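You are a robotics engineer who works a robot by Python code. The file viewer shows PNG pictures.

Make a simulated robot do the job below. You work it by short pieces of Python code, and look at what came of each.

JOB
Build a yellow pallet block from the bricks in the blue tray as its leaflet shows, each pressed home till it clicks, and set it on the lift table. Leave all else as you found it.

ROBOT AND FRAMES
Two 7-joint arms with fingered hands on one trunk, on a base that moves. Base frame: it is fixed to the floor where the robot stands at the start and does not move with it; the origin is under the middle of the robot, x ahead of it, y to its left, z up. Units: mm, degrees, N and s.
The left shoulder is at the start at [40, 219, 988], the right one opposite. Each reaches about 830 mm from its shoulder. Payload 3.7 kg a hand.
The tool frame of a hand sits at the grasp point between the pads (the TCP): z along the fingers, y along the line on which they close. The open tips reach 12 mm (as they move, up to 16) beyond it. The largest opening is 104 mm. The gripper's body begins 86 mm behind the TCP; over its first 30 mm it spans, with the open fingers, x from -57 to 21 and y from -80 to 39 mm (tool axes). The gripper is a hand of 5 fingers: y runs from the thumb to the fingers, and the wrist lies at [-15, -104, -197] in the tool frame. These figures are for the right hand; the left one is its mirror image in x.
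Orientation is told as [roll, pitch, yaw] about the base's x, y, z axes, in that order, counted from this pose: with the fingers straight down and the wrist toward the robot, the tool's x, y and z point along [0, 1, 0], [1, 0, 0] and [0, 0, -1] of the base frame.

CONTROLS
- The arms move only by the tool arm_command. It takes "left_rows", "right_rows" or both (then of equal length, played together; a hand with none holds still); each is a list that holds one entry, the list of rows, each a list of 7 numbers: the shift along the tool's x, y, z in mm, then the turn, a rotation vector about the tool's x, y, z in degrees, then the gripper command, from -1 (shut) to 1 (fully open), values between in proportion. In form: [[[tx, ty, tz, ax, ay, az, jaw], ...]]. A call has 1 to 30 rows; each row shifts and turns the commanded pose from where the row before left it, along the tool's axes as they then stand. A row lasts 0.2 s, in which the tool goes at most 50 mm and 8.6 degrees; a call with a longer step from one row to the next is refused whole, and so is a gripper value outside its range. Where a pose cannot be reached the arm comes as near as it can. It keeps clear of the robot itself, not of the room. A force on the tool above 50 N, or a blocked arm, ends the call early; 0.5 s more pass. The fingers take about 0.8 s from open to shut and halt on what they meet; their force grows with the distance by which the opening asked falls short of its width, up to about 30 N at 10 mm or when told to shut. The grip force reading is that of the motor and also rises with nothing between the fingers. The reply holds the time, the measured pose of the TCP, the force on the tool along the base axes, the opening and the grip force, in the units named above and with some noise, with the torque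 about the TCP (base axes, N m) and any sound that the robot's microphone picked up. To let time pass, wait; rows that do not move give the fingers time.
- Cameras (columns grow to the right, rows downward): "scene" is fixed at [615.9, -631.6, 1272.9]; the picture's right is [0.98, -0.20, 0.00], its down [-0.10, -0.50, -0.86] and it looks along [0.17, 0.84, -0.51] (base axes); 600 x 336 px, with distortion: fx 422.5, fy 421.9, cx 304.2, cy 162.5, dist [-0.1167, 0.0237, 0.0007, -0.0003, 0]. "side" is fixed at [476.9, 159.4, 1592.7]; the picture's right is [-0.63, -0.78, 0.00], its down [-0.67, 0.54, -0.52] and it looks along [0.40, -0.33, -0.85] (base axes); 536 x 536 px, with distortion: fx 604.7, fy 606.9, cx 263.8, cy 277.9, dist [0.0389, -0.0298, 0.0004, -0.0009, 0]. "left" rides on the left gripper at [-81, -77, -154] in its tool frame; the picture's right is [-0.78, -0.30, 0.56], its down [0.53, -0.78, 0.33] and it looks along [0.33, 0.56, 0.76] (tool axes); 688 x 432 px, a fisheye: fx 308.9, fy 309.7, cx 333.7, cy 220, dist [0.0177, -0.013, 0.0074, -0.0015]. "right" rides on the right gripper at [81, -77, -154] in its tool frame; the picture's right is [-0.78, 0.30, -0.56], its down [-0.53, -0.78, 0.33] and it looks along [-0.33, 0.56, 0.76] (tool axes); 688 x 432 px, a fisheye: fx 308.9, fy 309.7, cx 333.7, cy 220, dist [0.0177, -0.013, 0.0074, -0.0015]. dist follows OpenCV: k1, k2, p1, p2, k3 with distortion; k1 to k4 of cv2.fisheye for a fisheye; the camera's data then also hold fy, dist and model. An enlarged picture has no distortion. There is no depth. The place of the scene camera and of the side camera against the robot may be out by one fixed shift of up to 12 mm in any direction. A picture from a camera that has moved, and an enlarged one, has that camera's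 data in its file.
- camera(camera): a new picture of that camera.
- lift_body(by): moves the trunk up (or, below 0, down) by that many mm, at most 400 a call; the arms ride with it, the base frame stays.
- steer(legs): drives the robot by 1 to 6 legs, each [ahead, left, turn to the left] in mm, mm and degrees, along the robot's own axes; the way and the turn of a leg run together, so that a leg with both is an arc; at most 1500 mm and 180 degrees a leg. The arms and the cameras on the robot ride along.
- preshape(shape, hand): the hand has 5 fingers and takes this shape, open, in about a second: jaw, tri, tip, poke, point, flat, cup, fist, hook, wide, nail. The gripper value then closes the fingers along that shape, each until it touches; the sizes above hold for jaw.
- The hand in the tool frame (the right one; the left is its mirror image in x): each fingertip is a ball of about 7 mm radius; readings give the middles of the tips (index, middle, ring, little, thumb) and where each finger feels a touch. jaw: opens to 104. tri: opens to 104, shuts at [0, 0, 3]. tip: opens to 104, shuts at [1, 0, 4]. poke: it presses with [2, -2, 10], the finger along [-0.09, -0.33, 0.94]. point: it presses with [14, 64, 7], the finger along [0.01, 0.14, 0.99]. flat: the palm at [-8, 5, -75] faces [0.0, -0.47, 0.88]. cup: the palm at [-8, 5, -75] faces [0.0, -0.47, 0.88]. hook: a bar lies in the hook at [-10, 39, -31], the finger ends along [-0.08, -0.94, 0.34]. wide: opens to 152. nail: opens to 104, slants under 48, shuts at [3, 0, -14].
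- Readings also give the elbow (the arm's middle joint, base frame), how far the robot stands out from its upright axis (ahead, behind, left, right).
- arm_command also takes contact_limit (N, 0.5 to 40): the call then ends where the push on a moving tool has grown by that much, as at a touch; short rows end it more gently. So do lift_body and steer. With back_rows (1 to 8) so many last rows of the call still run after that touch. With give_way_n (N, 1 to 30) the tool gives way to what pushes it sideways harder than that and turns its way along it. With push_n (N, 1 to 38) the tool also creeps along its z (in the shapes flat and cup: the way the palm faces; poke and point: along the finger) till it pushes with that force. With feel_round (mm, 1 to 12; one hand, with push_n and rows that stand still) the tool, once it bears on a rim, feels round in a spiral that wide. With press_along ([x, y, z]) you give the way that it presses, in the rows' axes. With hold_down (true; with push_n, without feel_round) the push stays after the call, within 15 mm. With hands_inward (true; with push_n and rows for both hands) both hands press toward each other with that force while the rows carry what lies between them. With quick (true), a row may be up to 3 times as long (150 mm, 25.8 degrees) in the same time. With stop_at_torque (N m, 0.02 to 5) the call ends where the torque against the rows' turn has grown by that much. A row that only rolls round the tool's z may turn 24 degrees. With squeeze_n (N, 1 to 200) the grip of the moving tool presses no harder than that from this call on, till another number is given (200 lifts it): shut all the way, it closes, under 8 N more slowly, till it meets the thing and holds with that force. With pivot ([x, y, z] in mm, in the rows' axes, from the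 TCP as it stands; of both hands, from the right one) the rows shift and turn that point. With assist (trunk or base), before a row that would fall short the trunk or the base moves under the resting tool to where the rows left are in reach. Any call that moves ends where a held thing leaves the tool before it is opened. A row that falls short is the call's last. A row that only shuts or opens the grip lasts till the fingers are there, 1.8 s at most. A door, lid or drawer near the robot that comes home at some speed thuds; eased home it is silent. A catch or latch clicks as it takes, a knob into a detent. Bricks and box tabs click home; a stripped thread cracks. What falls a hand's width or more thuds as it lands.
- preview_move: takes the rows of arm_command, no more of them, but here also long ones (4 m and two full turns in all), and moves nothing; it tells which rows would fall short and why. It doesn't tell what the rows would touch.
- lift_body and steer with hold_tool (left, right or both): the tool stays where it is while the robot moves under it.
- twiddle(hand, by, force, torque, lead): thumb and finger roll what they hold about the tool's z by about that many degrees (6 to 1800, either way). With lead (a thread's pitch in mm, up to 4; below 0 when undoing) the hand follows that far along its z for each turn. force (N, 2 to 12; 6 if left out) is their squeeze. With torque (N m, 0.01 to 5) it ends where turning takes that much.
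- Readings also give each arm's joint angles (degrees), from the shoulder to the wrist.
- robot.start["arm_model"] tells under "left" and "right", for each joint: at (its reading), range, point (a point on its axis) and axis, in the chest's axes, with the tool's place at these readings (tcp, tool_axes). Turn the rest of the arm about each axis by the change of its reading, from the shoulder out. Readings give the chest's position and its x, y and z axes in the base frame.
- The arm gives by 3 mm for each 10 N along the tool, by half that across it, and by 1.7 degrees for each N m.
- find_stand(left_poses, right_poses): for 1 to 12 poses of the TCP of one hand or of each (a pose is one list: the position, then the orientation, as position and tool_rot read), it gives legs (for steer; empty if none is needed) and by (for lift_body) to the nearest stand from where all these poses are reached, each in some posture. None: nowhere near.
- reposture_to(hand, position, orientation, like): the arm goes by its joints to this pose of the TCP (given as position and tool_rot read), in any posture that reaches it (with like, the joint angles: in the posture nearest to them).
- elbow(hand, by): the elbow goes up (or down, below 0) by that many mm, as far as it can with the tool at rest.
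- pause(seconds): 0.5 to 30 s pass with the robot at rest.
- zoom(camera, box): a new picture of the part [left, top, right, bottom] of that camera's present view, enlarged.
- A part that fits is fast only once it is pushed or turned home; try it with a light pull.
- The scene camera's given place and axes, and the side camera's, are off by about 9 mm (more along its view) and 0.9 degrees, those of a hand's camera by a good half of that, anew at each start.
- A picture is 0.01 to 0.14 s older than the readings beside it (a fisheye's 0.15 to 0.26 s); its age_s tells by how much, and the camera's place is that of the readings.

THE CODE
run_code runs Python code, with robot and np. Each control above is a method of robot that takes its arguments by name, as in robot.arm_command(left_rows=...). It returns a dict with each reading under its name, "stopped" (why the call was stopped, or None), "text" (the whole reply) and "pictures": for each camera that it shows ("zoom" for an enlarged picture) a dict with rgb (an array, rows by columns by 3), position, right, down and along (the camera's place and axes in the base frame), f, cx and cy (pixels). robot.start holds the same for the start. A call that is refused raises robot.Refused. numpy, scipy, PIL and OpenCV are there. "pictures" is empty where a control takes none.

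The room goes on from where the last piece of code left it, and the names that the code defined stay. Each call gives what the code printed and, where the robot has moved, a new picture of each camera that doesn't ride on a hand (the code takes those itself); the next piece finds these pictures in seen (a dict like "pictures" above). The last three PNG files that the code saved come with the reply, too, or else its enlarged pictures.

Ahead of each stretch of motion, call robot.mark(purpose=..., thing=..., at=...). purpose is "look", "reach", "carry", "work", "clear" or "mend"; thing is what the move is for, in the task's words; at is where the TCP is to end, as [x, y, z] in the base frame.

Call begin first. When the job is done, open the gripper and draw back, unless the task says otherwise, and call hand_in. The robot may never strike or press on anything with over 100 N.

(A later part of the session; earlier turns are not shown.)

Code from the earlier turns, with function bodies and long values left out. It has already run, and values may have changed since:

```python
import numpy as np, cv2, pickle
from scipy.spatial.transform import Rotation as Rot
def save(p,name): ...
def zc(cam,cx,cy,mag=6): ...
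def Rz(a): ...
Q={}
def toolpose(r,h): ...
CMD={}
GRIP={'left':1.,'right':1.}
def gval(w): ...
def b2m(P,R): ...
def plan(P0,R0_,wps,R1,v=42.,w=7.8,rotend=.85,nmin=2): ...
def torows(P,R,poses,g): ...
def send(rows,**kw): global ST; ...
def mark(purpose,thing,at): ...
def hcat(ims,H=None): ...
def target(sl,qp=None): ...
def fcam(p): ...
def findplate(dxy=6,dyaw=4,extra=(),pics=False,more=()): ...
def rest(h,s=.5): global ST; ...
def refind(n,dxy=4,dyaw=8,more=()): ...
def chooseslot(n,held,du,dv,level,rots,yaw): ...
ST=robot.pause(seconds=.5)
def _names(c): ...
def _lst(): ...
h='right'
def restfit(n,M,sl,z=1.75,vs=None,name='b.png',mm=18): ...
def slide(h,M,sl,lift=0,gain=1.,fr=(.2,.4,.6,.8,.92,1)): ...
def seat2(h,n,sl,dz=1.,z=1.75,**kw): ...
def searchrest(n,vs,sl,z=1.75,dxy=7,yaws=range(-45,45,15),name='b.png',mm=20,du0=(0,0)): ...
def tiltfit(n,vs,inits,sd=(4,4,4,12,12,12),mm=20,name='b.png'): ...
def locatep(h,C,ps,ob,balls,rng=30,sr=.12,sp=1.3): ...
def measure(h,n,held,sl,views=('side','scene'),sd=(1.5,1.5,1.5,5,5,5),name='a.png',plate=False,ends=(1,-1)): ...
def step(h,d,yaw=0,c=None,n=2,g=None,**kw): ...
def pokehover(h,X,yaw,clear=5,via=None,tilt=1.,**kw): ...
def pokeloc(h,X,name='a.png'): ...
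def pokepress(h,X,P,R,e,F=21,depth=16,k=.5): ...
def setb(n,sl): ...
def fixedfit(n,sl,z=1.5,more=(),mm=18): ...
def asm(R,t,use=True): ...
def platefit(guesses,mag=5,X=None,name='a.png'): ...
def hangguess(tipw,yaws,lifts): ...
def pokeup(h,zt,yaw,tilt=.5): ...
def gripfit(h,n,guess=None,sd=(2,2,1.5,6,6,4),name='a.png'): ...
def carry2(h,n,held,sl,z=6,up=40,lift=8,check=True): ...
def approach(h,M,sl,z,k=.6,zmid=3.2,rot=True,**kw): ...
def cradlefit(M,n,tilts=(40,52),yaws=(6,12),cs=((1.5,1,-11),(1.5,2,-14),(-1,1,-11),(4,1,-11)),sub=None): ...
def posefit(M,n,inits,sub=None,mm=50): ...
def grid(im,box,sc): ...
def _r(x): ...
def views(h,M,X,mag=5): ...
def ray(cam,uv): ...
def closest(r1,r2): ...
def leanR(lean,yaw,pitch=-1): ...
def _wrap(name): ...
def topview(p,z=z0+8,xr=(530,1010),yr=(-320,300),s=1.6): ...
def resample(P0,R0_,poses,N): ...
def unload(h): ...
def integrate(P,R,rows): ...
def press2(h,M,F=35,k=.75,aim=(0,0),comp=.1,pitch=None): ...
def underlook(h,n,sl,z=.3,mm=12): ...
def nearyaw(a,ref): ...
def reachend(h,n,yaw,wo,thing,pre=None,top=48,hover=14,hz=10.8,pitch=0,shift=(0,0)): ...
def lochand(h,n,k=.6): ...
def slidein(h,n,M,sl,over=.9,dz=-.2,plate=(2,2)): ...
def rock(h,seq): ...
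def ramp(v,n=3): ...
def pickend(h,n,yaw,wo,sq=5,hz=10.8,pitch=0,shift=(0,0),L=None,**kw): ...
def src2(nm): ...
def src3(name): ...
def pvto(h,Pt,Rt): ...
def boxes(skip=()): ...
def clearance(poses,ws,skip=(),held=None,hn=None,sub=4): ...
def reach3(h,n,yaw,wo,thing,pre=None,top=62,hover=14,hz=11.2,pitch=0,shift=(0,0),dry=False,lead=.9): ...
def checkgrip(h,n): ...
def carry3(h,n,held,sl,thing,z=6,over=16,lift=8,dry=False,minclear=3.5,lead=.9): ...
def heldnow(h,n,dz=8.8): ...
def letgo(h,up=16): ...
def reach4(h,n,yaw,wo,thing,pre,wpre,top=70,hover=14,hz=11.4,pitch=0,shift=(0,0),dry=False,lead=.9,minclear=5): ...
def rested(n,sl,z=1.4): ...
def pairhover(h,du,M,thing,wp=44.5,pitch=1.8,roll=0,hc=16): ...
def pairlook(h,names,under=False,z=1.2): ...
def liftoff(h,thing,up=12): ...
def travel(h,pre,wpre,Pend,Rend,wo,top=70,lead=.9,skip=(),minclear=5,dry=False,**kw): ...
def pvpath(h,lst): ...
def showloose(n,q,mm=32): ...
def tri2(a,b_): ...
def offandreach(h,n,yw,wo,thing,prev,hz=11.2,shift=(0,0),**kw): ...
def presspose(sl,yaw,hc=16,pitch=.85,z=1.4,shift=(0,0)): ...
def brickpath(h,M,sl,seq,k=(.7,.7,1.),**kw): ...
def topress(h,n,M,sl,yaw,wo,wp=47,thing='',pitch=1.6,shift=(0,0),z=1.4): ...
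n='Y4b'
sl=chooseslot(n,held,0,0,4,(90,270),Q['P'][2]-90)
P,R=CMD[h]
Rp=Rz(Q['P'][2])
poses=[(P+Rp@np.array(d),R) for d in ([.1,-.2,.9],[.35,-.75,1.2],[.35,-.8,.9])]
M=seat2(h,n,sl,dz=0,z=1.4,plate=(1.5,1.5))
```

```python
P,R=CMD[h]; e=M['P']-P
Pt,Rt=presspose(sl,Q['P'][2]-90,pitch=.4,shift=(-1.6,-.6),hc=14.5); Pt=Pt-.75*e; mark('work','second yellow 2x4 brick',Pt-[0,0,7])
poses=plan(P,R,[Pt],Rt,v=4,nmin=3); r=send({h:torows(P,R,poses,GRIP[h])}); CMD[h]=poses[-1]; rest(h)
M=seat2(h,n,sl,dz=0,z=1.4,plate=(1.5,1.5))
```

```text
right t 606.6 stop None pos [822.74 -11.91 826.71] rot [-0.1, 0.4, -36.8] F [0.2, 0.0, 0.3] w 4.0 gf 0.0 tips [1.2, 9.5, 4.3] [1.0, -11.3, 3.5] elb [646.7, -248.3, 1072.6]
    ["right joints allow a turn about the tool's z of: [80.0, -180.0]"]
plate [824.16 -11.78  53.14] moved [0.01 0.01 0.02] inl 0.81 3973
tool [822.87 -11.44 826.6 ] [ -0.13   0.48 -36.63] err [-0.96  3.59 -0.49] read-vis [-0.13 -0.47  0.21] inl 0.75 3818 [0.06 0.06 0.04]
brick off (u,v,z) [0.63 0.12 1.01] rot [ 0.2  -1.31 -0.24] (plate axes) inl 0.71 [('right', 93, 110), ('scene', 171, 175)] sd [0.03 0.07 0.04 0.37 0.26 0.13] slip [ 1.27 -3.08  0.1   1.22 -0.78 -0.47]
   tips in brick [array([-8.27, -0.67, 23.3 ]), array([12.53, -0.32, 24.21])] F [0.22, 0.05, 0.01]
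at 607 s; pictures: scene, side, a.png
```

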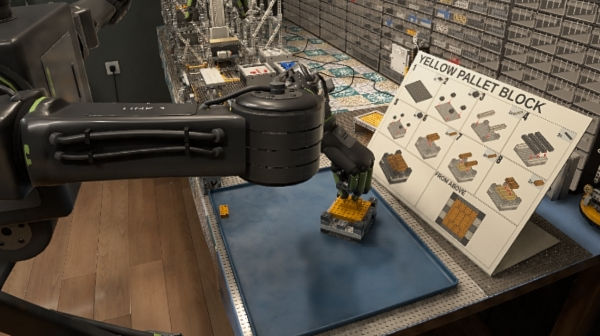

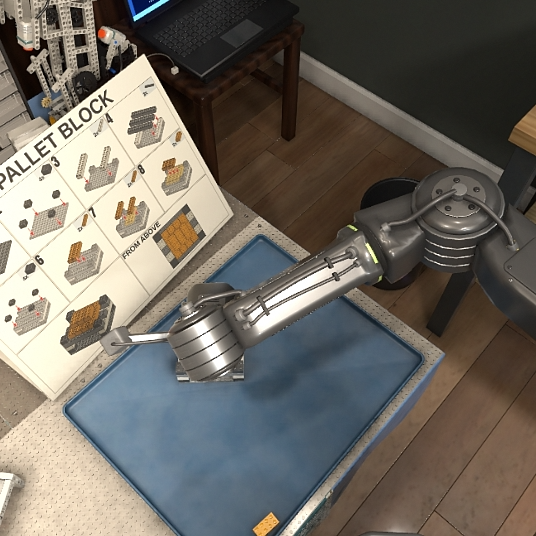

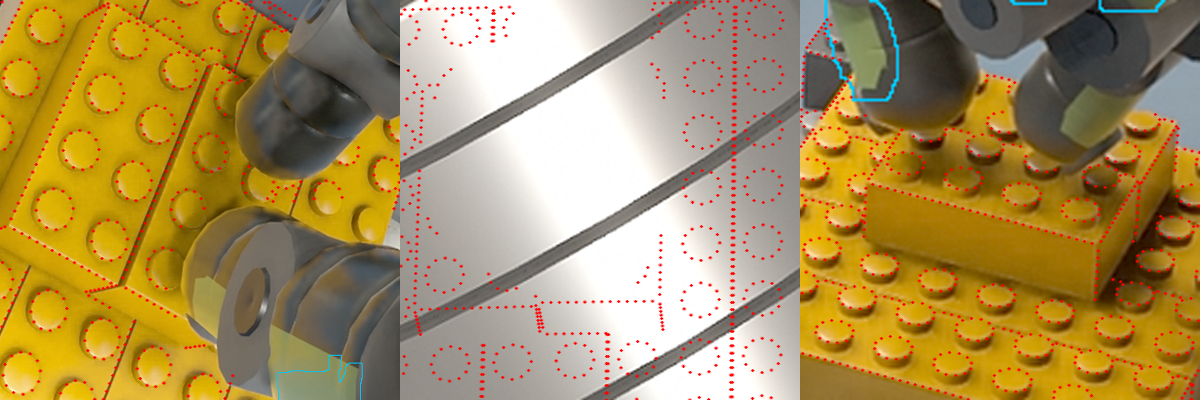

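```python
Mp=dict(M); Rd,td=target(sl); Mp['tb']=td+[0,0,1.4]; Mp['Rb']=Rd
ok=press2(h,Mp,38,k=.8,aim=(-1.6,-.6)); print(ok)
M2=underlook(h,n,sl,z=.3)
```

```text
>>> arm_command heard: click
right t 609.4 stop None pos [823.75 -16.11 820.61] rot [1.3, -0.2, -36.7] F [0.1, 1.5, 42.0] w 5.2 gf 5.8 tips [1.2, 9.5, 4.3] [1.0, -11.3, 3.5] elb [645.4, -252.7, 1069.6]
    ['right_touch: [[0.5, 10.2, 11.6], -, -, -, [0.9, -13.3, 12.1]]', "right joints allow a turn about the tool's z of: [80.0, -90.0]", 'heard: click']
F uvz [ 1.26  0.82 42.  ] T [ 0.02 -0.1   0.  ]
True
plate [824.16 -11.85  53.11] moved [-0.   -0.07 -0.03] inl 0.82 3824
tool [822.88 -14.9  821.47] [  1.2   -0.22 -36.62] err [-0.86  1.21  0.86] read-vis [ 0.86 -1.21 -0.86] inl 0.73 3659 [0.06 0.06 0.04]
brick off (u,v,z) [0.11 0.1  0.42] rot [ 0.3  -2.74 -0.11] (plate axes) inl 0.72 [('right', 96, 101), ('scene', 110, 116)] sd [0.03 0.08 0.06 0.38 0.28 0.12] slip [ 0.76 -1.24 -0.74  2.43 -1.48 -0.14]
   tips in brick [array([-10.33,   1.05,  19.02]), array([10.48,  1.37, 19.64])] F None
at 609 s; pictures: scene, side, a.png, b.png
```

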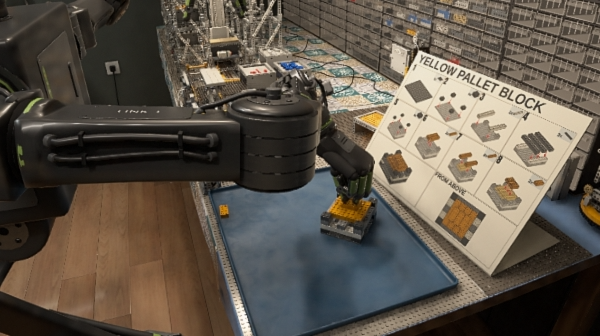

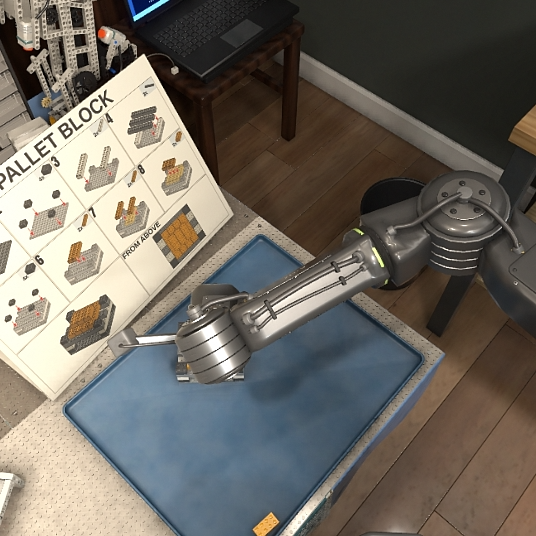

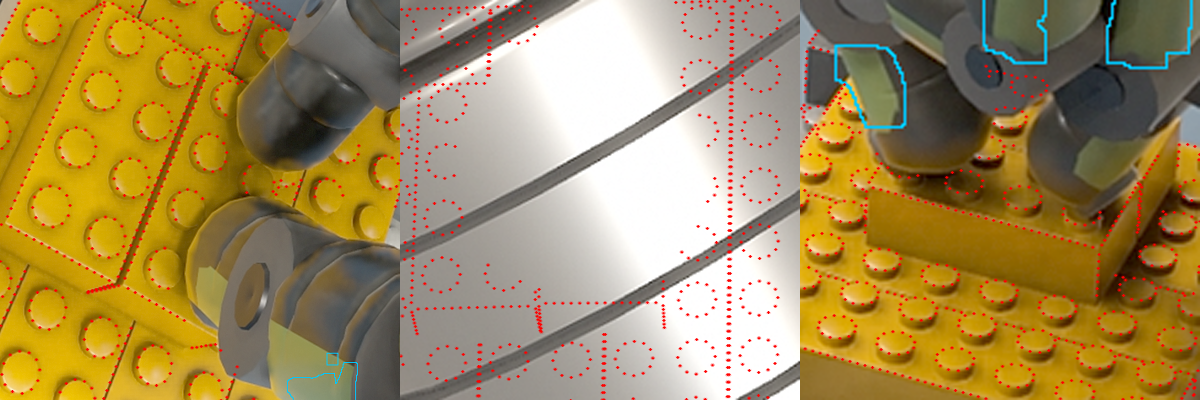

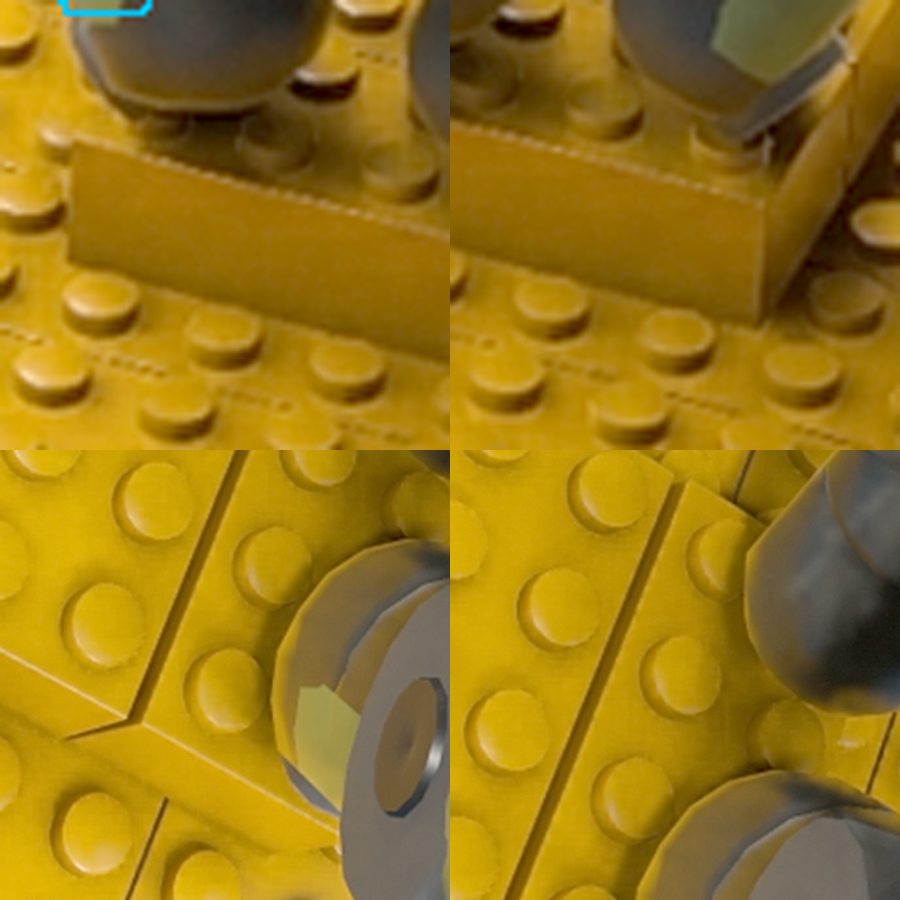

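```python
ok=rock(h,ramp((-3,0,3,0,.5),3))
M2=underlook(h,n,sl,z=.2)
```

```text
right t 610.5 stop None pos [824.25 -15.51 818.21] rot [-1.9, -0.4, -37.1] F [-5.2, -3.6, 40.8] w 5.9 gf 4.8 tips [1.7, 4.6, 1.1] [0.5, -5.4, 0.2] elb [647.9, -243.1, 1069.7]
    ['right_touch: [[2.5, 5.2, 9.7], -, -, -, [1.5, -7.5, 9.1]]', "right joints allow a turn about the tool's z of: [70.0, -170.0]"]
F uvz [-6.   2.  40.8] T [ 0.11 -0.1  -0.03]
plate [824.19 -11.82  53.15] moved [0.03 0.03 0.04] inl 0.8 3766
tool [823.53 -14.76 818.82] [ -1.88  -0.51 -37.01] err [-0.72  0.75  0.6 ] read-vis [ 0.72 -0.75 -0.6 ] inl 0.73 3421 [0.06 0.06 0.04]
brick off (u,v,z) [0.04 0.05 0.11] rot [ 0.02 -0.18  0.08] (plate axes) inl 0.7 [('right', 74, 89), ('scene', 119, 126)] sd [0.04 0.09 0.05 0.44 0.26 0.15] slip [ 0.68 -0.7  -0.7   0.18 -0.02  0.04]
   tips in brick [array([-5.89,  1.08, 19.67]), array([ 4.12,  2.21, 20.52])] F None
at 610 s; pictures: scene, side, a.png, b.png
```

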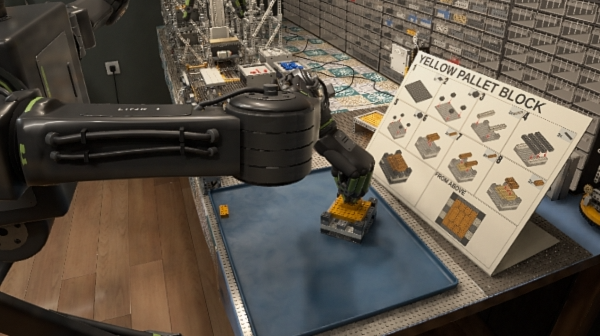

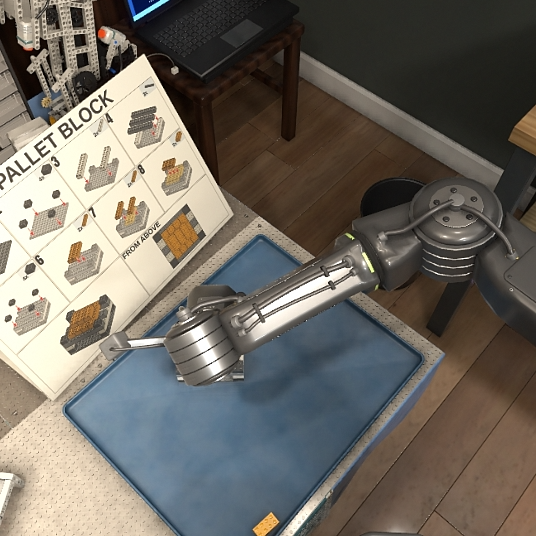

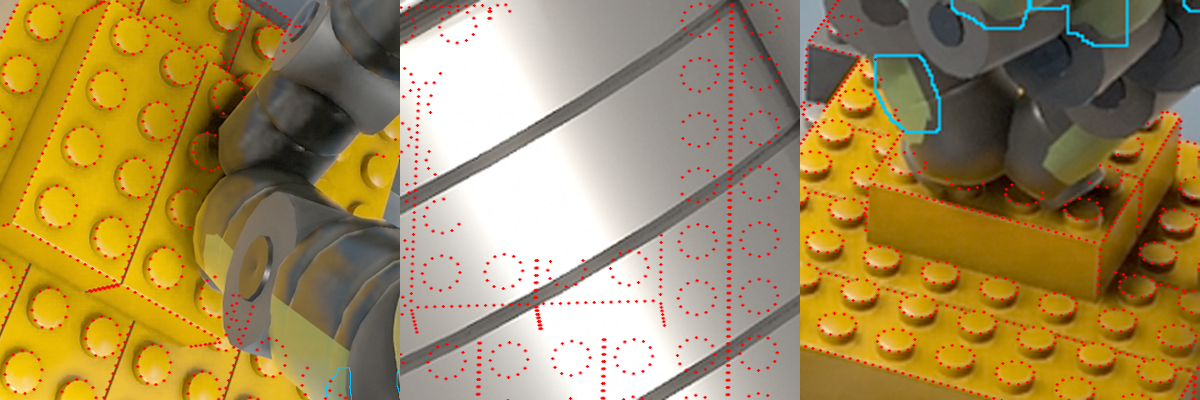

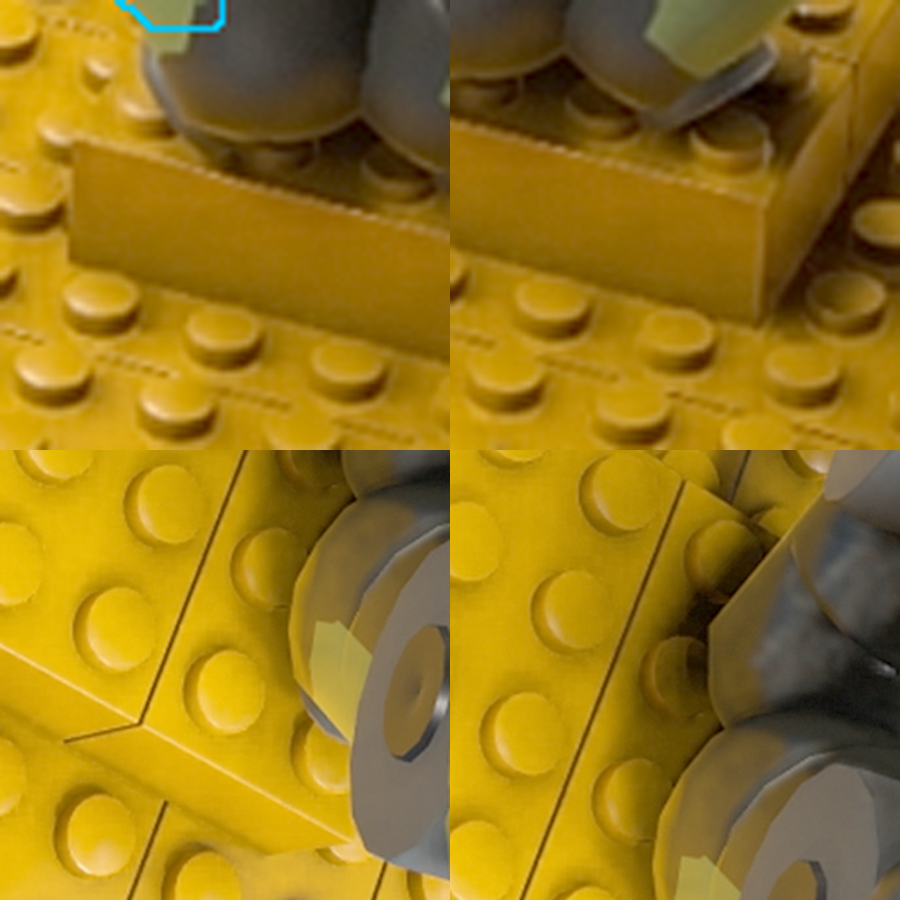

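```python
setb(n,sl)
liftoff(h,'second yellow 2x4 brick'); findplate(10,5,pics=True)
```

```text
right t 611.8 stop stopped in row 3 (right hand): the held thing left the tool; the commanded pose is now the measured one pos [822.84 -14.11 825.91] rot [-2.9, 0.2, -36.9] F [0.4, -0.2, -0.1] w 2.7 gf 0.0 tips [0.7, 9.1, 3.5] [-0.1, -9.9, 3.2] elb [646.8, -240.0, 1074.8]
    ["right joints allow a turn about the tool's z of: [70.0, -180.0]", 'stopped in row 3 (right hand): the held thing left the tool; the commanded pose is now the measured one']
plate [824.13 -11.59  53.15] moved [-0.05  0.23  0.  ] inl 0.81 4057
at 612 s; pictures: scene, side, b.png
```

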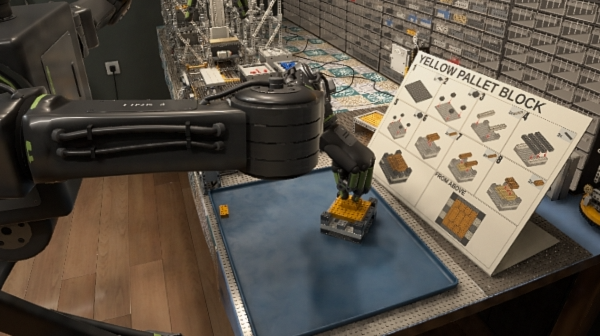

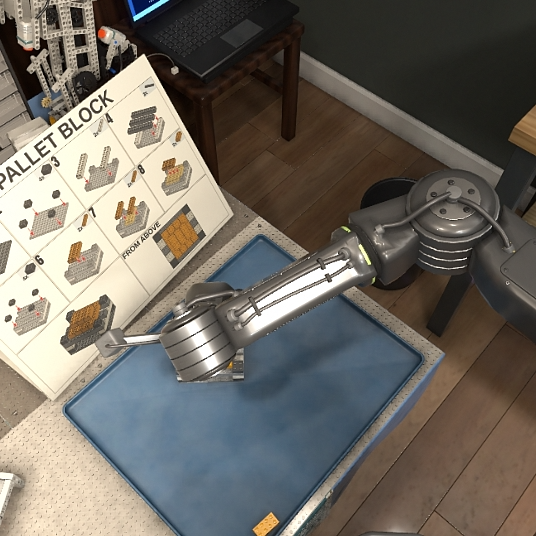

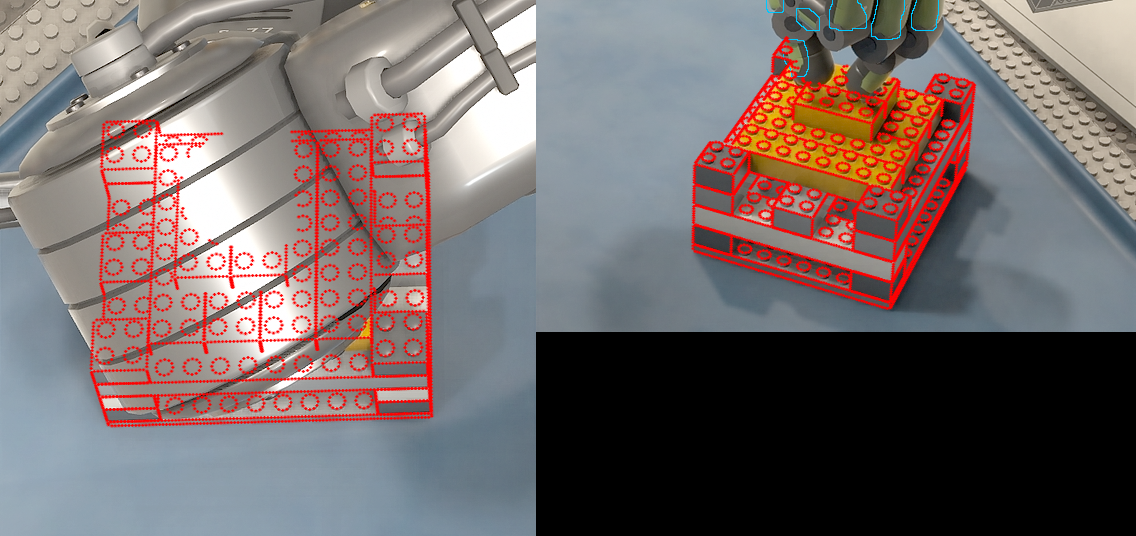

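```python
CMD[h]=b2m(*toolpose(ST,h))
n='Y4c'; refind(n,1.5,1.5); yw=nearyaw(Q[n][2],60); P,R=CMD[h]
reach4(h,n,yw,41,'third yellow 2x4 brick',[(P+[0,0,9],R)],4.5,hz=12.8,top=85,hover=15)
C1=lochand(h,n)
```

```text
Y4c [587.94  72.64  92.29] moved [ 0.08 -0.03 -0.02] 0.85 397
clear [(15.1, 'Y4b'), (18.7, 'Y4b'), (21.6, 'Y4b'), (23.4, 'Y4b'), (27.6, 'Y4b'), (37.9, 'Y8a'), (47.5, 'Y8a'), (57.9, 'D8'), (71.4, 'D8'), (87.0, 'D8'), (103.7, 'D8'), (121.2, 'D8'), (139.0, 'D8'), (155.9, 'D8'), (166.7, 'D8'), (175.5, 'D8'), (177.1, 'D8'), (175.1, 'D8'), (175.0, 'D8')]
right t 616.2 stop None pos [586.7   71.87 783.03] rot [-0.1, 0.1, 92.4] F [0.1, -1.3, -0.6] w 38.1 gf 0.1 tips [-0.2, 28.2, 4.1] [-0.6, -27.3, 3.0] elb [640.0, -299.2, 1098.4]
    ["right joints allow a turn about the tool's z of: [140.0, 0.0]"]
tool [586.78  71.71 783.47] [-0.16  0.06 92.31] err [-1.16 -0.93 -0.66] inl 0.72 [] [14 -4] reading-vision [-0.08  0.26 -0.24]
tips in brick [array([27.31,  1.  , 23.01]), array([-28.19,   0.59,  24.17])]
at 617 s; pictures: scene, side, a.png
```

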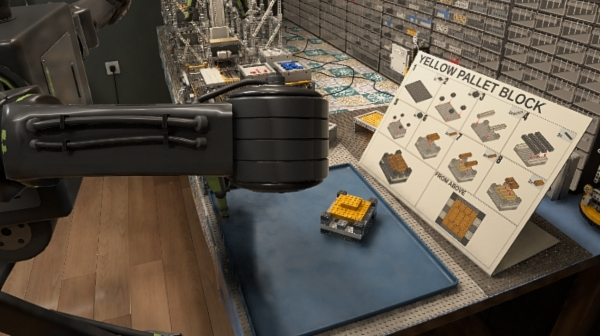

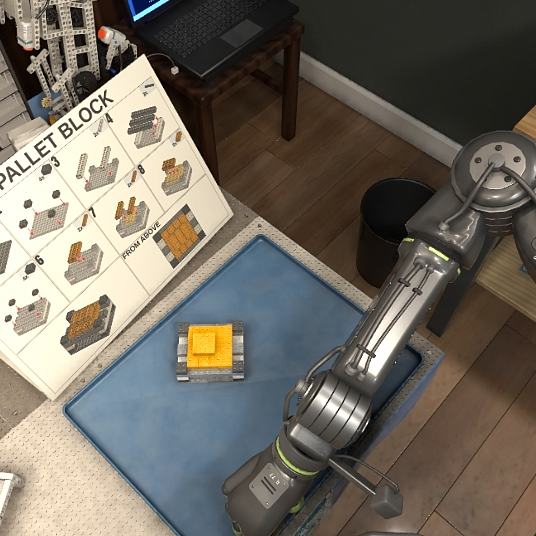

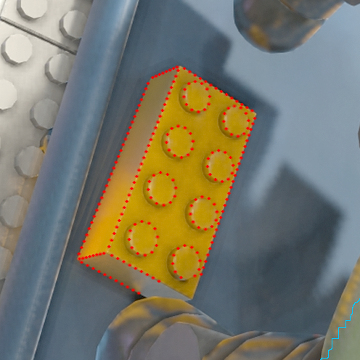

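```python
findplate(2,2)
held=pickend(h,n,yw,41,hz=12.7,sq=4,pitch=-1.6); held=(held[0],held[1]+[0,0,.7]); print(held[1])
assert ST[h+'_gripper_force']>2.5 and 22<ST[h+'_gripper_width']<36
sl=chooseslot(n,held,-16,0,4,(90,270),Q['P'][2]-90)
carry3(h,n,held,(sl[0],sl[1]+[-4,0,0]),'third yellow 2x4 brick',over=19,z=6.5,minclear=3)
M=measure(h,n,held,sl,sd=(2,2,2,6,6,6),plate=(2,2))
```

```text
plate [824.18 -11.65  53.13] moved [ 0.04 -0.07 -0.02] inl 0.81 6440
right t 619.8 stop None pos [589.7   73.67 769.13] rot [0.1, -1.4, 92.3] F [0.0, -1.0, 0.7] w 25.5 gf 4.7 tips [0.0, 19.1, 4.3] [0.1, -22.8, 3.0] elb [641.3, -304.5, 1083.4]
    ['left_mean force: [-0.03, 0.11, -0.07]', 'right_mean force: [-0.06, -0.28, 0.62]', 'right_touch: [[-0.2, 14.9, 4.0], -, -, -, [0.4, -18.1, 3.5]]', "right joints allow a turn about the tool's z of: [140.0, -10.0]"]
right t 620.3 stop None pos [589.8   73.57 769.43] rot [0.1, -1.4, 92.3] F [-0.4, -0.2, 1.1] w 23.6 gf 4.3 tips [0.2, 20.2, 3.7] [-0.7, -22.9, 3.9] elb [641.3, -304.5, 1083.4]
    ['left_mean force: [0.11, 0.09, -0.16]', 'right_mean force: [0.06, -0.13, 1.26]', 'right_touch: [[0.8, 15.3, 4.0], -, -, -, [0.6, -18.9, 5.6]]']
[-0.25 -1.35 13.3 ]
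clear [(177.8, 'D8'), (179.3, 'D8'), (176.6, 'D8'), (165.5, 'D8'), (151.2, 'D8'), (134.3, 'D8'), (117.0, 'D8'), (100.0, 'D8'), (83.2, 'D8'), (66.9, 'D8'), (51.4, 'D8'), (37.3, 'D8'), (26.3, 'D8'), (22.5, 'D8'), (16.6, 'Y4b'), (10.8, 'Y4b'), (6.7, 'Y4b'), (4.2, 'Y4b'), (4.0, 'Y4b')]
right t 624.9 stop None pos [813.16 -29.02 818.31] rot [0.2, -1.5, -36.9] F [-0.5, -0.1, 0.0] w 23.5 gf 4.5 tips [0.2, 20.2, 3.7] [-0.7, -22.9, 3.9] elb [645.6, -265.3, 1045.4]
    ['right_touch: [[0.3, 15.4, 4.2], -, -, -, [-0.3, -16.9, 4.0]]', "right joints allow a turn about the tool's z of: [100.0, -210.0]"]
plate [824.16 -11.62  53.06] moved [-0.02  0.03 -0.07] inl 0.79 3745
tool [812.67 -27.65 818.62] [  0.05  -1.45 -36.86] err [-0.48  0.43  0.86] read-vis [ 0.09 -1.27 -0.6 ] inl 0.71 2913 [0.07 0.06 0.04]
brick off (u,v,z) [-2.79  0.38  7.04] rot [-1.19 -0.11  0.45] (plate axes) inl 0.73 [('right', 177, 196), ('scene', 168, 184)] sd [0.02 0.04 0.04 0.2  0.18 0.09] slip [ 0.76  0.88 -0.32 -0.57 -0.97  0.42]
   tips in brick [array([21.33, -0.84, 10.02]), array([-21.77,  -1.47,   9.63])] F [0.22, 0.07, 0.02]
at 625 s; pictures: scene, side, a.png
```

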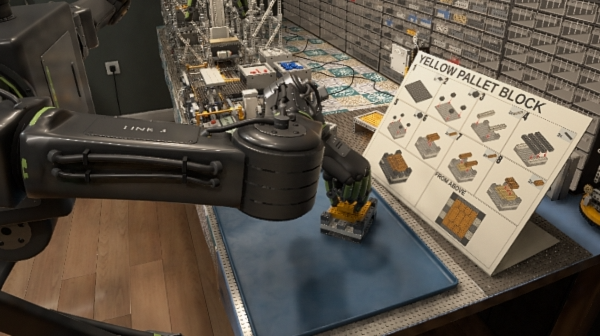

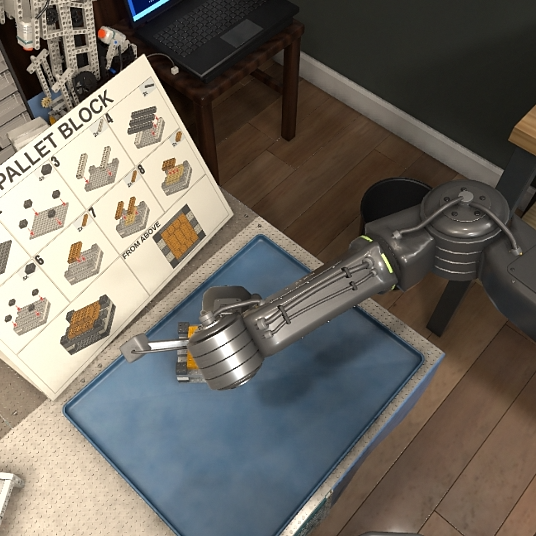

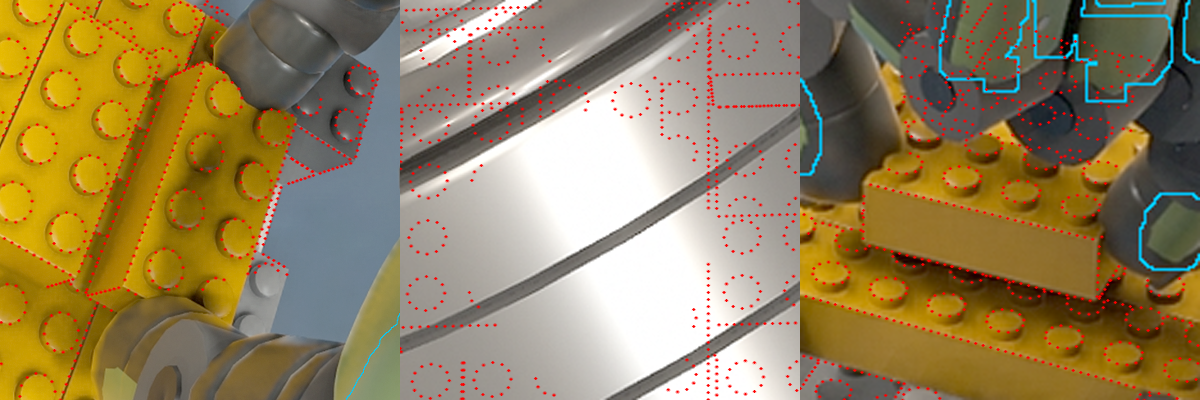

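```python
r=approach(h,M,(sl[0],sl[1]+[-.1,0,0]),.9,k=.6)
M=measure(h,n,M['held'],sl,views=('scene',),sd=(1.5,1.5,1.5,4,4,3),plate=(2,2))
```

```text
right t 626.2 stop None pos [814.26 -25.82 813.21] rot [-0.3, -0.2, -37.5] F [0.0, 0.4, -0.7] w 23.5 gf 4.7 tips [0.2, 20.2, 3.7] [-0.7, -22.9, 3.9] elb [642.0, -261.9, 1043.3]
    ['right_touch: [[0.3, 14.9, 4.1], -, -, -, [-0.1, -17.4, 4.1]]', "right joints allow a turn about the tool's z of: [90.0, -200.0]"]
plate [824.15 -11.63  53.06] moved [-0.01 -0.01  0.  ] inl 0.79 3612
tool [814.23 -25.94 813.8 ] [ -0.19  -0.26 -37.37] err [-0.6  -0.05  1.34] read-vis [ 0.03  0.12 -0.69] inl 0.69 3014 [0.06 0.05 0.04]
brick off (u,v,z) [-1.75  0.02  2.16] rot [-0.75  5.43  0.15] (plate axes) inl 0.56 [('right', 129, 159), ('scene', 171, 183)] sd [0.03 0.05 0.05 0.27 0.26 0.12] slip [-0.19 -0.85 -0.09 -4.69  2.59  0.25]
   tips in brick [array([21.04, -0.62,  9.81]), array([-22.07,  -1.04,   9.94])] F [0.02, -0.28, 0.09]
at 627 s; pictures: scene, side, a.png
```

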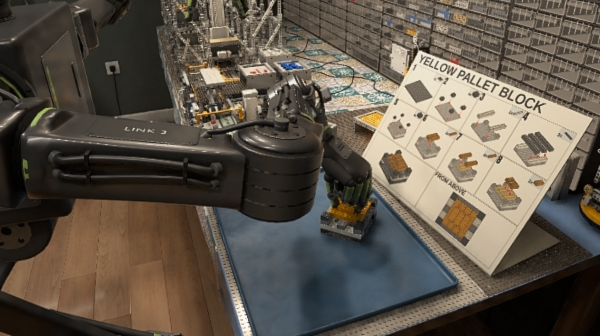

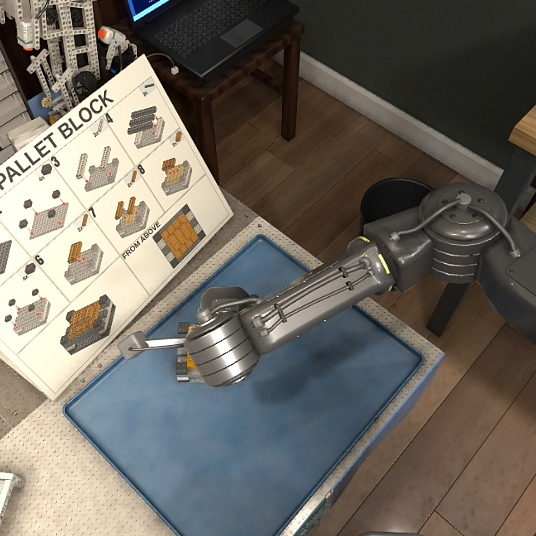

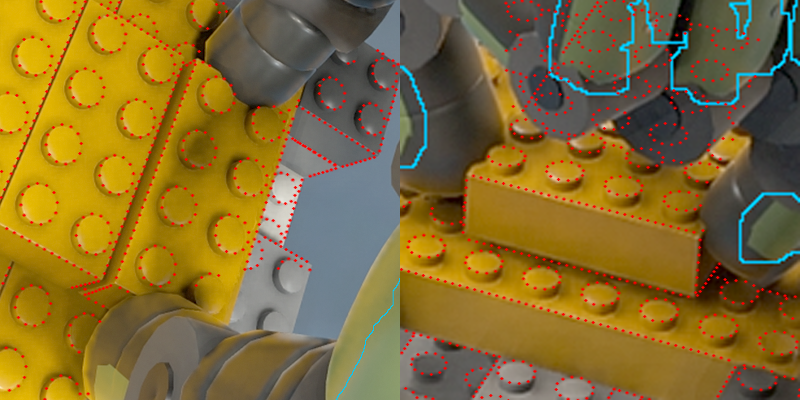

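```python
Rp=Rz(Q['P'][2]); Rd,td=target(sl)
Rb0=Rp@Rot.from_euler('xyz',[0,0,0],degrees=True).as_matrix()@sl[0]; tb0=td+Rp@[-.85,0,2.25]
M=measure(h,n,(M['R'].T@Rb0,(tb0-M['P'])@M['R']),sl,views=('scene',),sd=(.3,.3,.3,.5,.5,.5))
```

```text
tool [814.25 -25.95 813.75] [ -0.17  -0.27 -37.36] err [-0.57 -0.07  1.29] read-vis [ 0.01  0.13 -0.64] inl 0.7 2988 [0.06 0.05 0.04]
brick off (u,v,z) [-0.51  0.31  2.13] rot [ 0.01  0.06 -0.07] (plate axes) inl 0.8 [('right', 133, 160), ('scene', 166, 186)] sd [0.03 0.04 0.03 0.21 0.19 0.1 ] slip [-0.07  0.47 -0.08 -0.05  0.06 -0.08]
   tips in brick [array([21.22, -0.82, 10.09]), array([-21.88,  -1.45,   9.68])] F [0.02, -0.28, 0.09]
at 627 s; pictures: a.png
```

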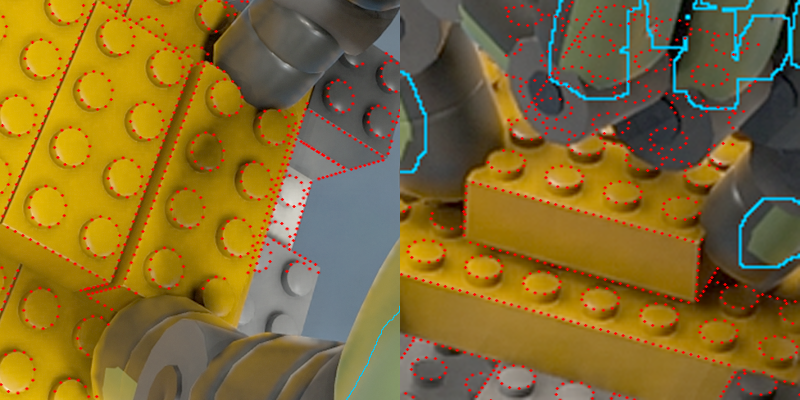

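```python
step(h,[.75,-.35,-1.3],n=2)
M=measure(h,n,M['held'],sl,views=('scene',),sd=(1,1,1,2,2,2),plate=(2,2))
```

```text
right t 627.8 stop None pos [816.26 -25.32 811.61] rot [-0.2, -0.3, -37.5] F [-1.3, -1.4, 2.3] w 23.5 gf 3.9 tips [0.2, 20.2, 3.7] [-0.7, -22.9, 3.9] elb [644.0, -260.7, 1044.0]
    ['right_touch: [[-0.6, 15.0, 4.2], -, -, -, [-0.5, -17.2, 3.3]]', "right joints allow a turn about the tool's z of: [90.0, -200.0]"]
plate [824.12 -11.42  52.97] moved [-0.03  0.21 -0.09] inl 0.79 3624
tool [815.34 -24.76 812.5 ] [ -0.18  -0.28 -37.37] err [-0.22  0.73  1.34] read-vis [ 0.92 -0.46 -0.88] inl 0.7 3060 [0.06 0.05 0.04]
brick off (u,v,z) [ 0.08 -0.01  1.46] rot [-0.06  0.86 -0.1 ] (plate axes) inl 0.82 [('right', 123, 156), ('scene', 168, 186)] sd [0.03 0.05 0.04 0.24 0.22 0.1 ] slip [-0.49 -0.62  0.59 -0.68  0.42 -0.12]
   tips in brick [array([21.24, -0.06,  9.48]), array([-21.86,  -0.77,   9.11])] F [-1.0, -1.76, 2.21]
at 628 s; pictures: scene, side, a.png
```

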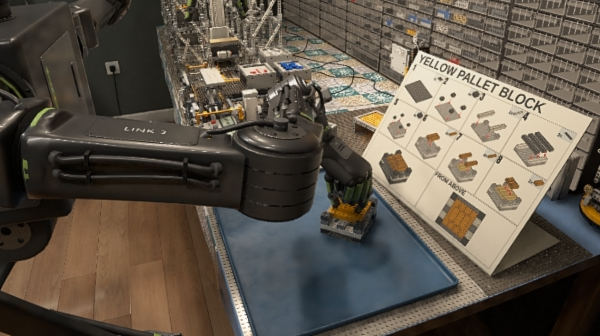

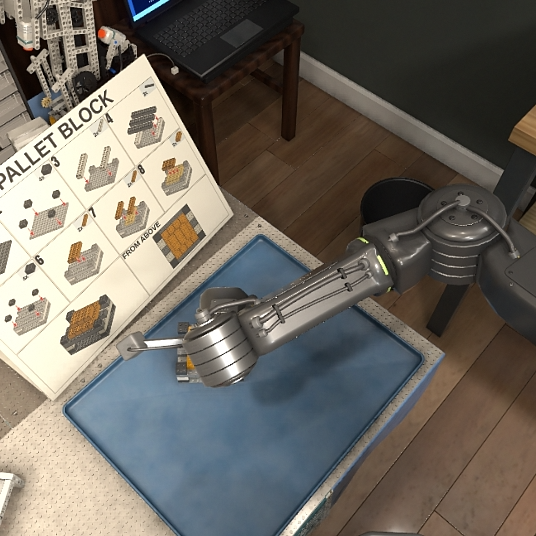

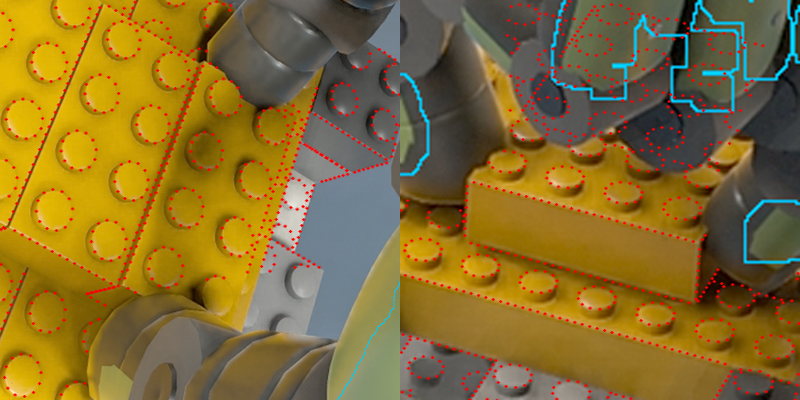

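```python
M=topress(h,n,M,sl,Q['P'][2]-90,39,wp=4.5,thing='third yellow 2x4 brick',pitch=.4,shift=(-.8,-.3)); print(ST['right_fingertips'],ST['right_gripper_width'])
```

```text
right t 631.2 stop None pos [813.95 -24.51 827.81] rot [0.1, 0.4, -37.5] F [-0.4, 0.2, 0.3] w 6.7 gf 0.0 tips [1.5, 4.1, 2.3] [0.1, -6.0, 2.2] elb [641.5, -265.4, 1048.3]
    ["right joints allow a turn about the tool's z of: [90.0, -200.0]"]
plate [823.81 -12.72  52.85] moved [-0.31 -1.3  -0.12] inl 0.81 4068
tool [814.88 -25.06 827.93] [  0.03   0.39 -37.35] err [ 0.37  0.74 -0.5 ] read-vis [-0.93  0.55 -0.12] inl 0.74 3505 [0.06 0.06 0.04]
brick off (u,v,z) [ 0.19 -0.01  1.38] rot [ 0.31  0.22 -0.07] (plate axes) inl 0.85 [('right', 113, 124), ('scene', 221, 229)] sd [0.03 0.05 0.03 0.3  0.2  0.11] slip [-0.57 -1.89  0.48 -0.01  0.41  0.12]
   tips in brick [array([ 9.07,  1.47, 25.01]), array([-10.04,   0.  ,  25.54])] F [0.16, -0.01, 0.05]
[[1.0, 8.9, 3.6], [-9.1, -3.8, -47.4], [-25.2, -6.8, -54.9], [-36.2, -8.0, -62.2], [-0.5, -10.2, 3.1]] 3.3
at 632 s; pictures: scene, side, a.png
```

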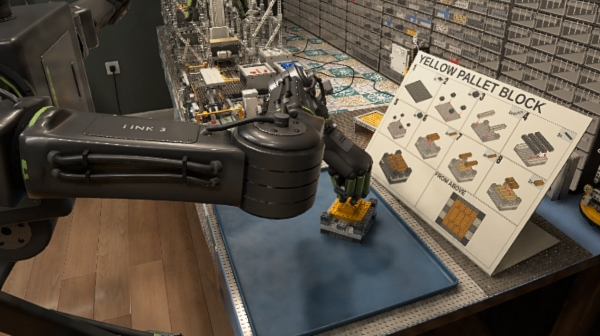

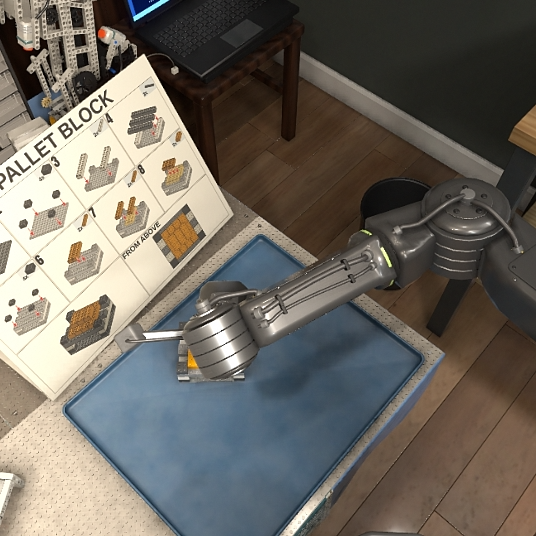

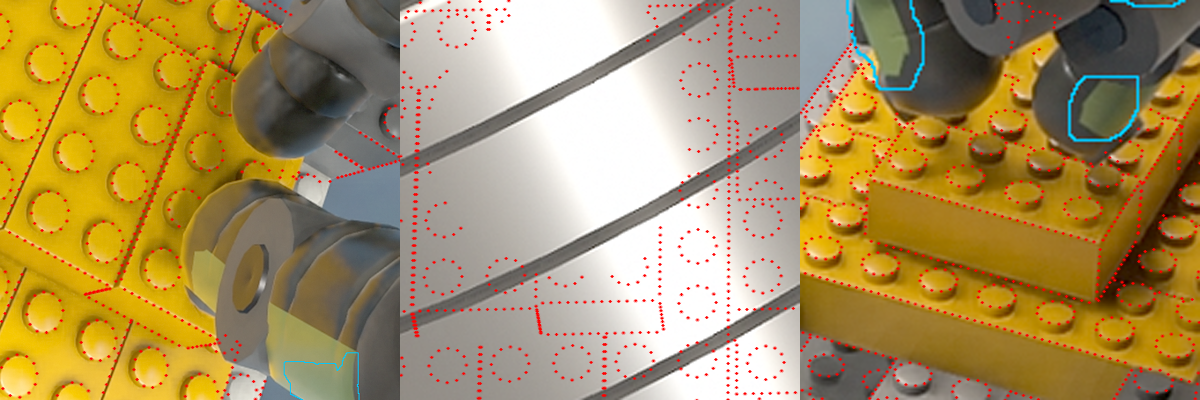

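```python
Mp=dict(M); Rd,td=target(sl); Mp['tb']=td+[0,0,1.4]; Mp['Rb']=Rd
ok=press2(h,Mp,38,k=.7,aim=(-.8,-.3)); print(ok)
M2=underlook(h,n,sl,z=.3)
```

```text
>>> arm_command heard: click
right t 634.2 stop None pos [814.76 -28.32 818.21] rot [1.5, -0.4, -37.1] F [-0.5, -2.3, 39.8] w 8.9 gf 8.6 tips [2.3, 3.3, 1.6] [0.2, -6.8, 1.2] elb [641.4, -270.2, 1036.2]
    ['right_touch: [[-0.7, 3.9, 8.0], -, -, -, [2.3, -8.3, 9.3]]', "right joints allow a turn about the tool's z of: [90.0, -200.0]", 'heard: click']
F uvz [-2.14 -0.99 39.8 ] T [0.07 0.   0.02]
True
plate [823.78 -12.71  52.81] moved [-0.03  0.01 -0.03] inl 0.82 3928
tool [814.12 -27.   821.45] [  1.66  -0.51 -37.  ] err [-0.64  1.31  3.24] read-vis [ 0.64 -1.31 -3.24] inl 0.69 3208 [0.06 0.06 0.04]
brick off (u,v,z) [-0.13  0.03  0.03] rot [-0.    0.39 -0.07] (plate axes) inl 0.75 [('right', 58, 75), ('scene', 128, 149)] sd [0.04 0.1  0.05 0.51 0.28 0.15] slip [ 0.52 -1.4  -3.51 -0.41  0.38 -0.12]
   tips in brick [array([ 4.28,  1.12, 22.  ]), array([-5.81, -1.04, 22.23])] F None
at 634 s; pictures: scene, side, a.png, b.png
```

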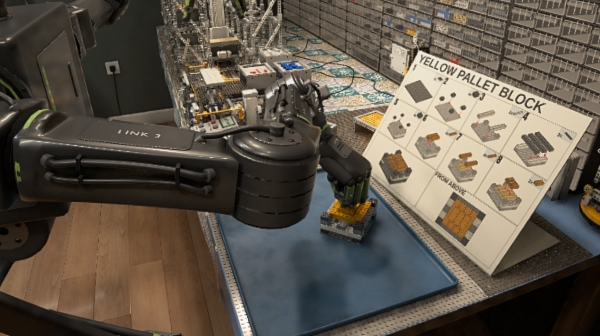

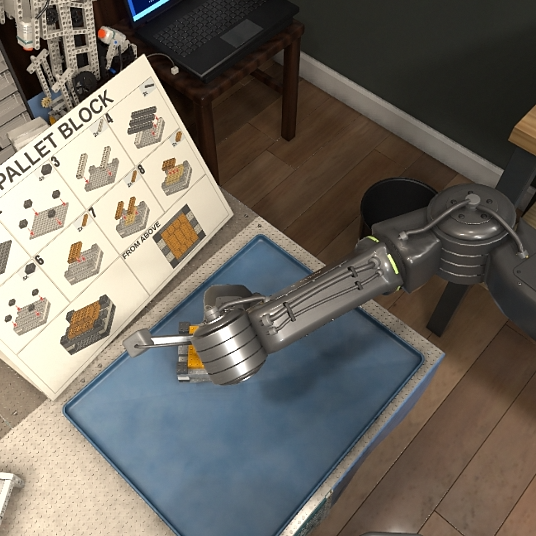

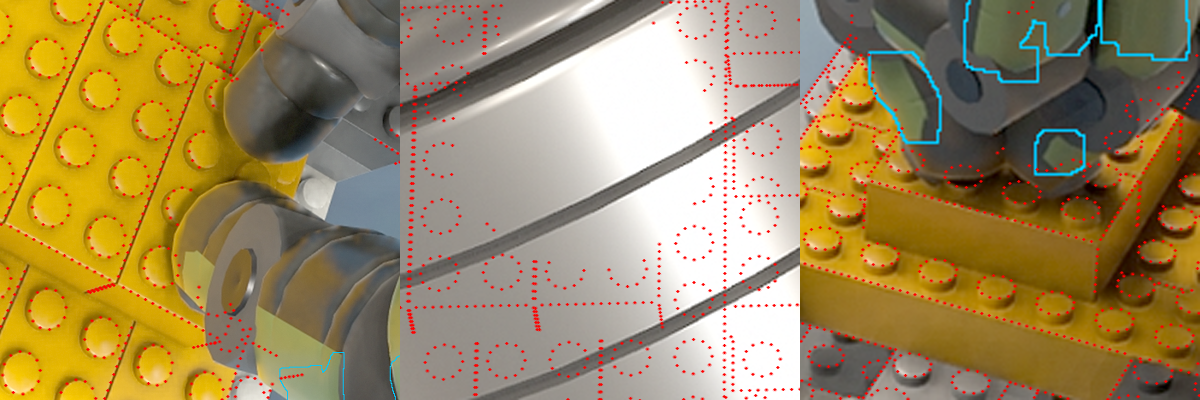

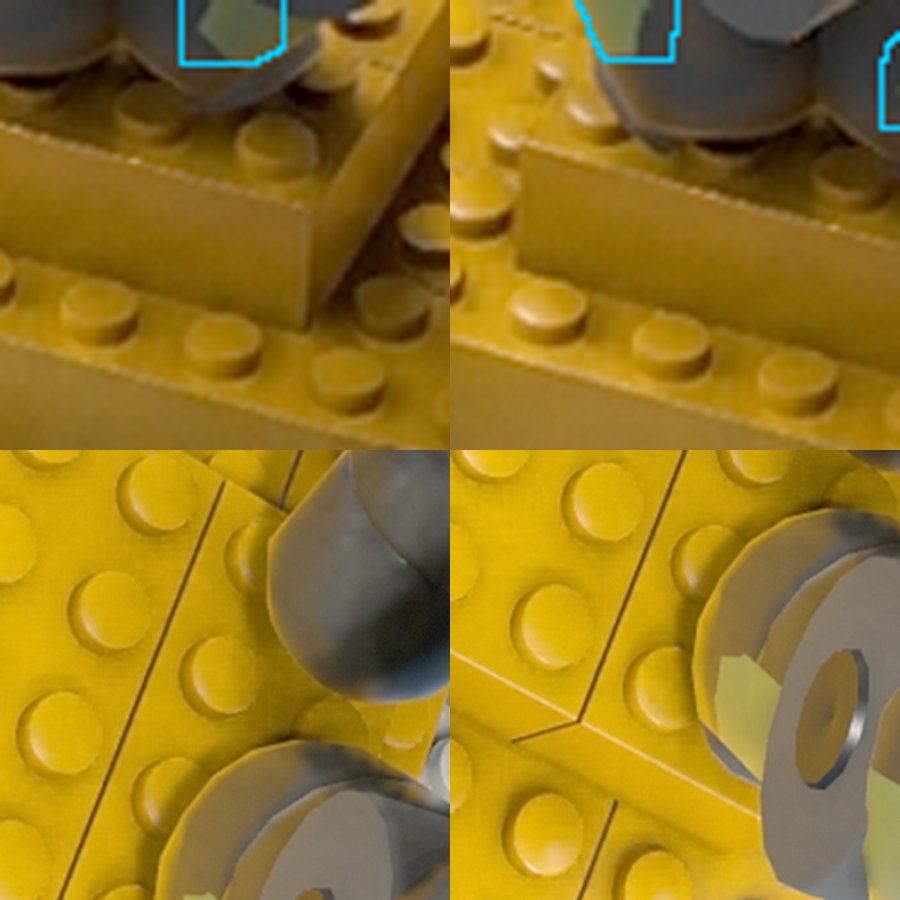

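```python
setb(n,sl); GRIP[h]=gval(9.5)
liftoff(h,'third yellow 2x4 brick')
if ST['stopped']: CMD[h]=b2m(*toolpose(ST,h))
findplate(10,5)
a=zc('scene',212,78,6); b_=zc('scene',225,105,2.5); c=robot.camera(camera='left')['pictures']['left']
save(hcat([a['rgb'],b_['rgb']]),'a.png'); save(c['rgb'],'b.png'); print(c['position'],c['along'])
```

```text
right t 635.2 stop None pos [812.35 -27.11 832.01] rot [0.2, 0.5, -36.9] F [-0.1, 0.0, -0.4] w 8.8 gf 0.1 tips [1.2, 13.4, 4.9] [-0.2, -12.9, 3.6] elb [643.9, -269.9, 1051.3]
    ["right joints allow a turn about the tool's z of: [90.0, -200.0]"]
plate [823.87 -12.62  52.82] moved [0.09 0.09 0.01] inl 0.81 4305
[ 521.7  254.9 1246.7] [ 0.56  0.33 -0.76]
at 635 s; pictures: scene, side, a.png, b.png
```

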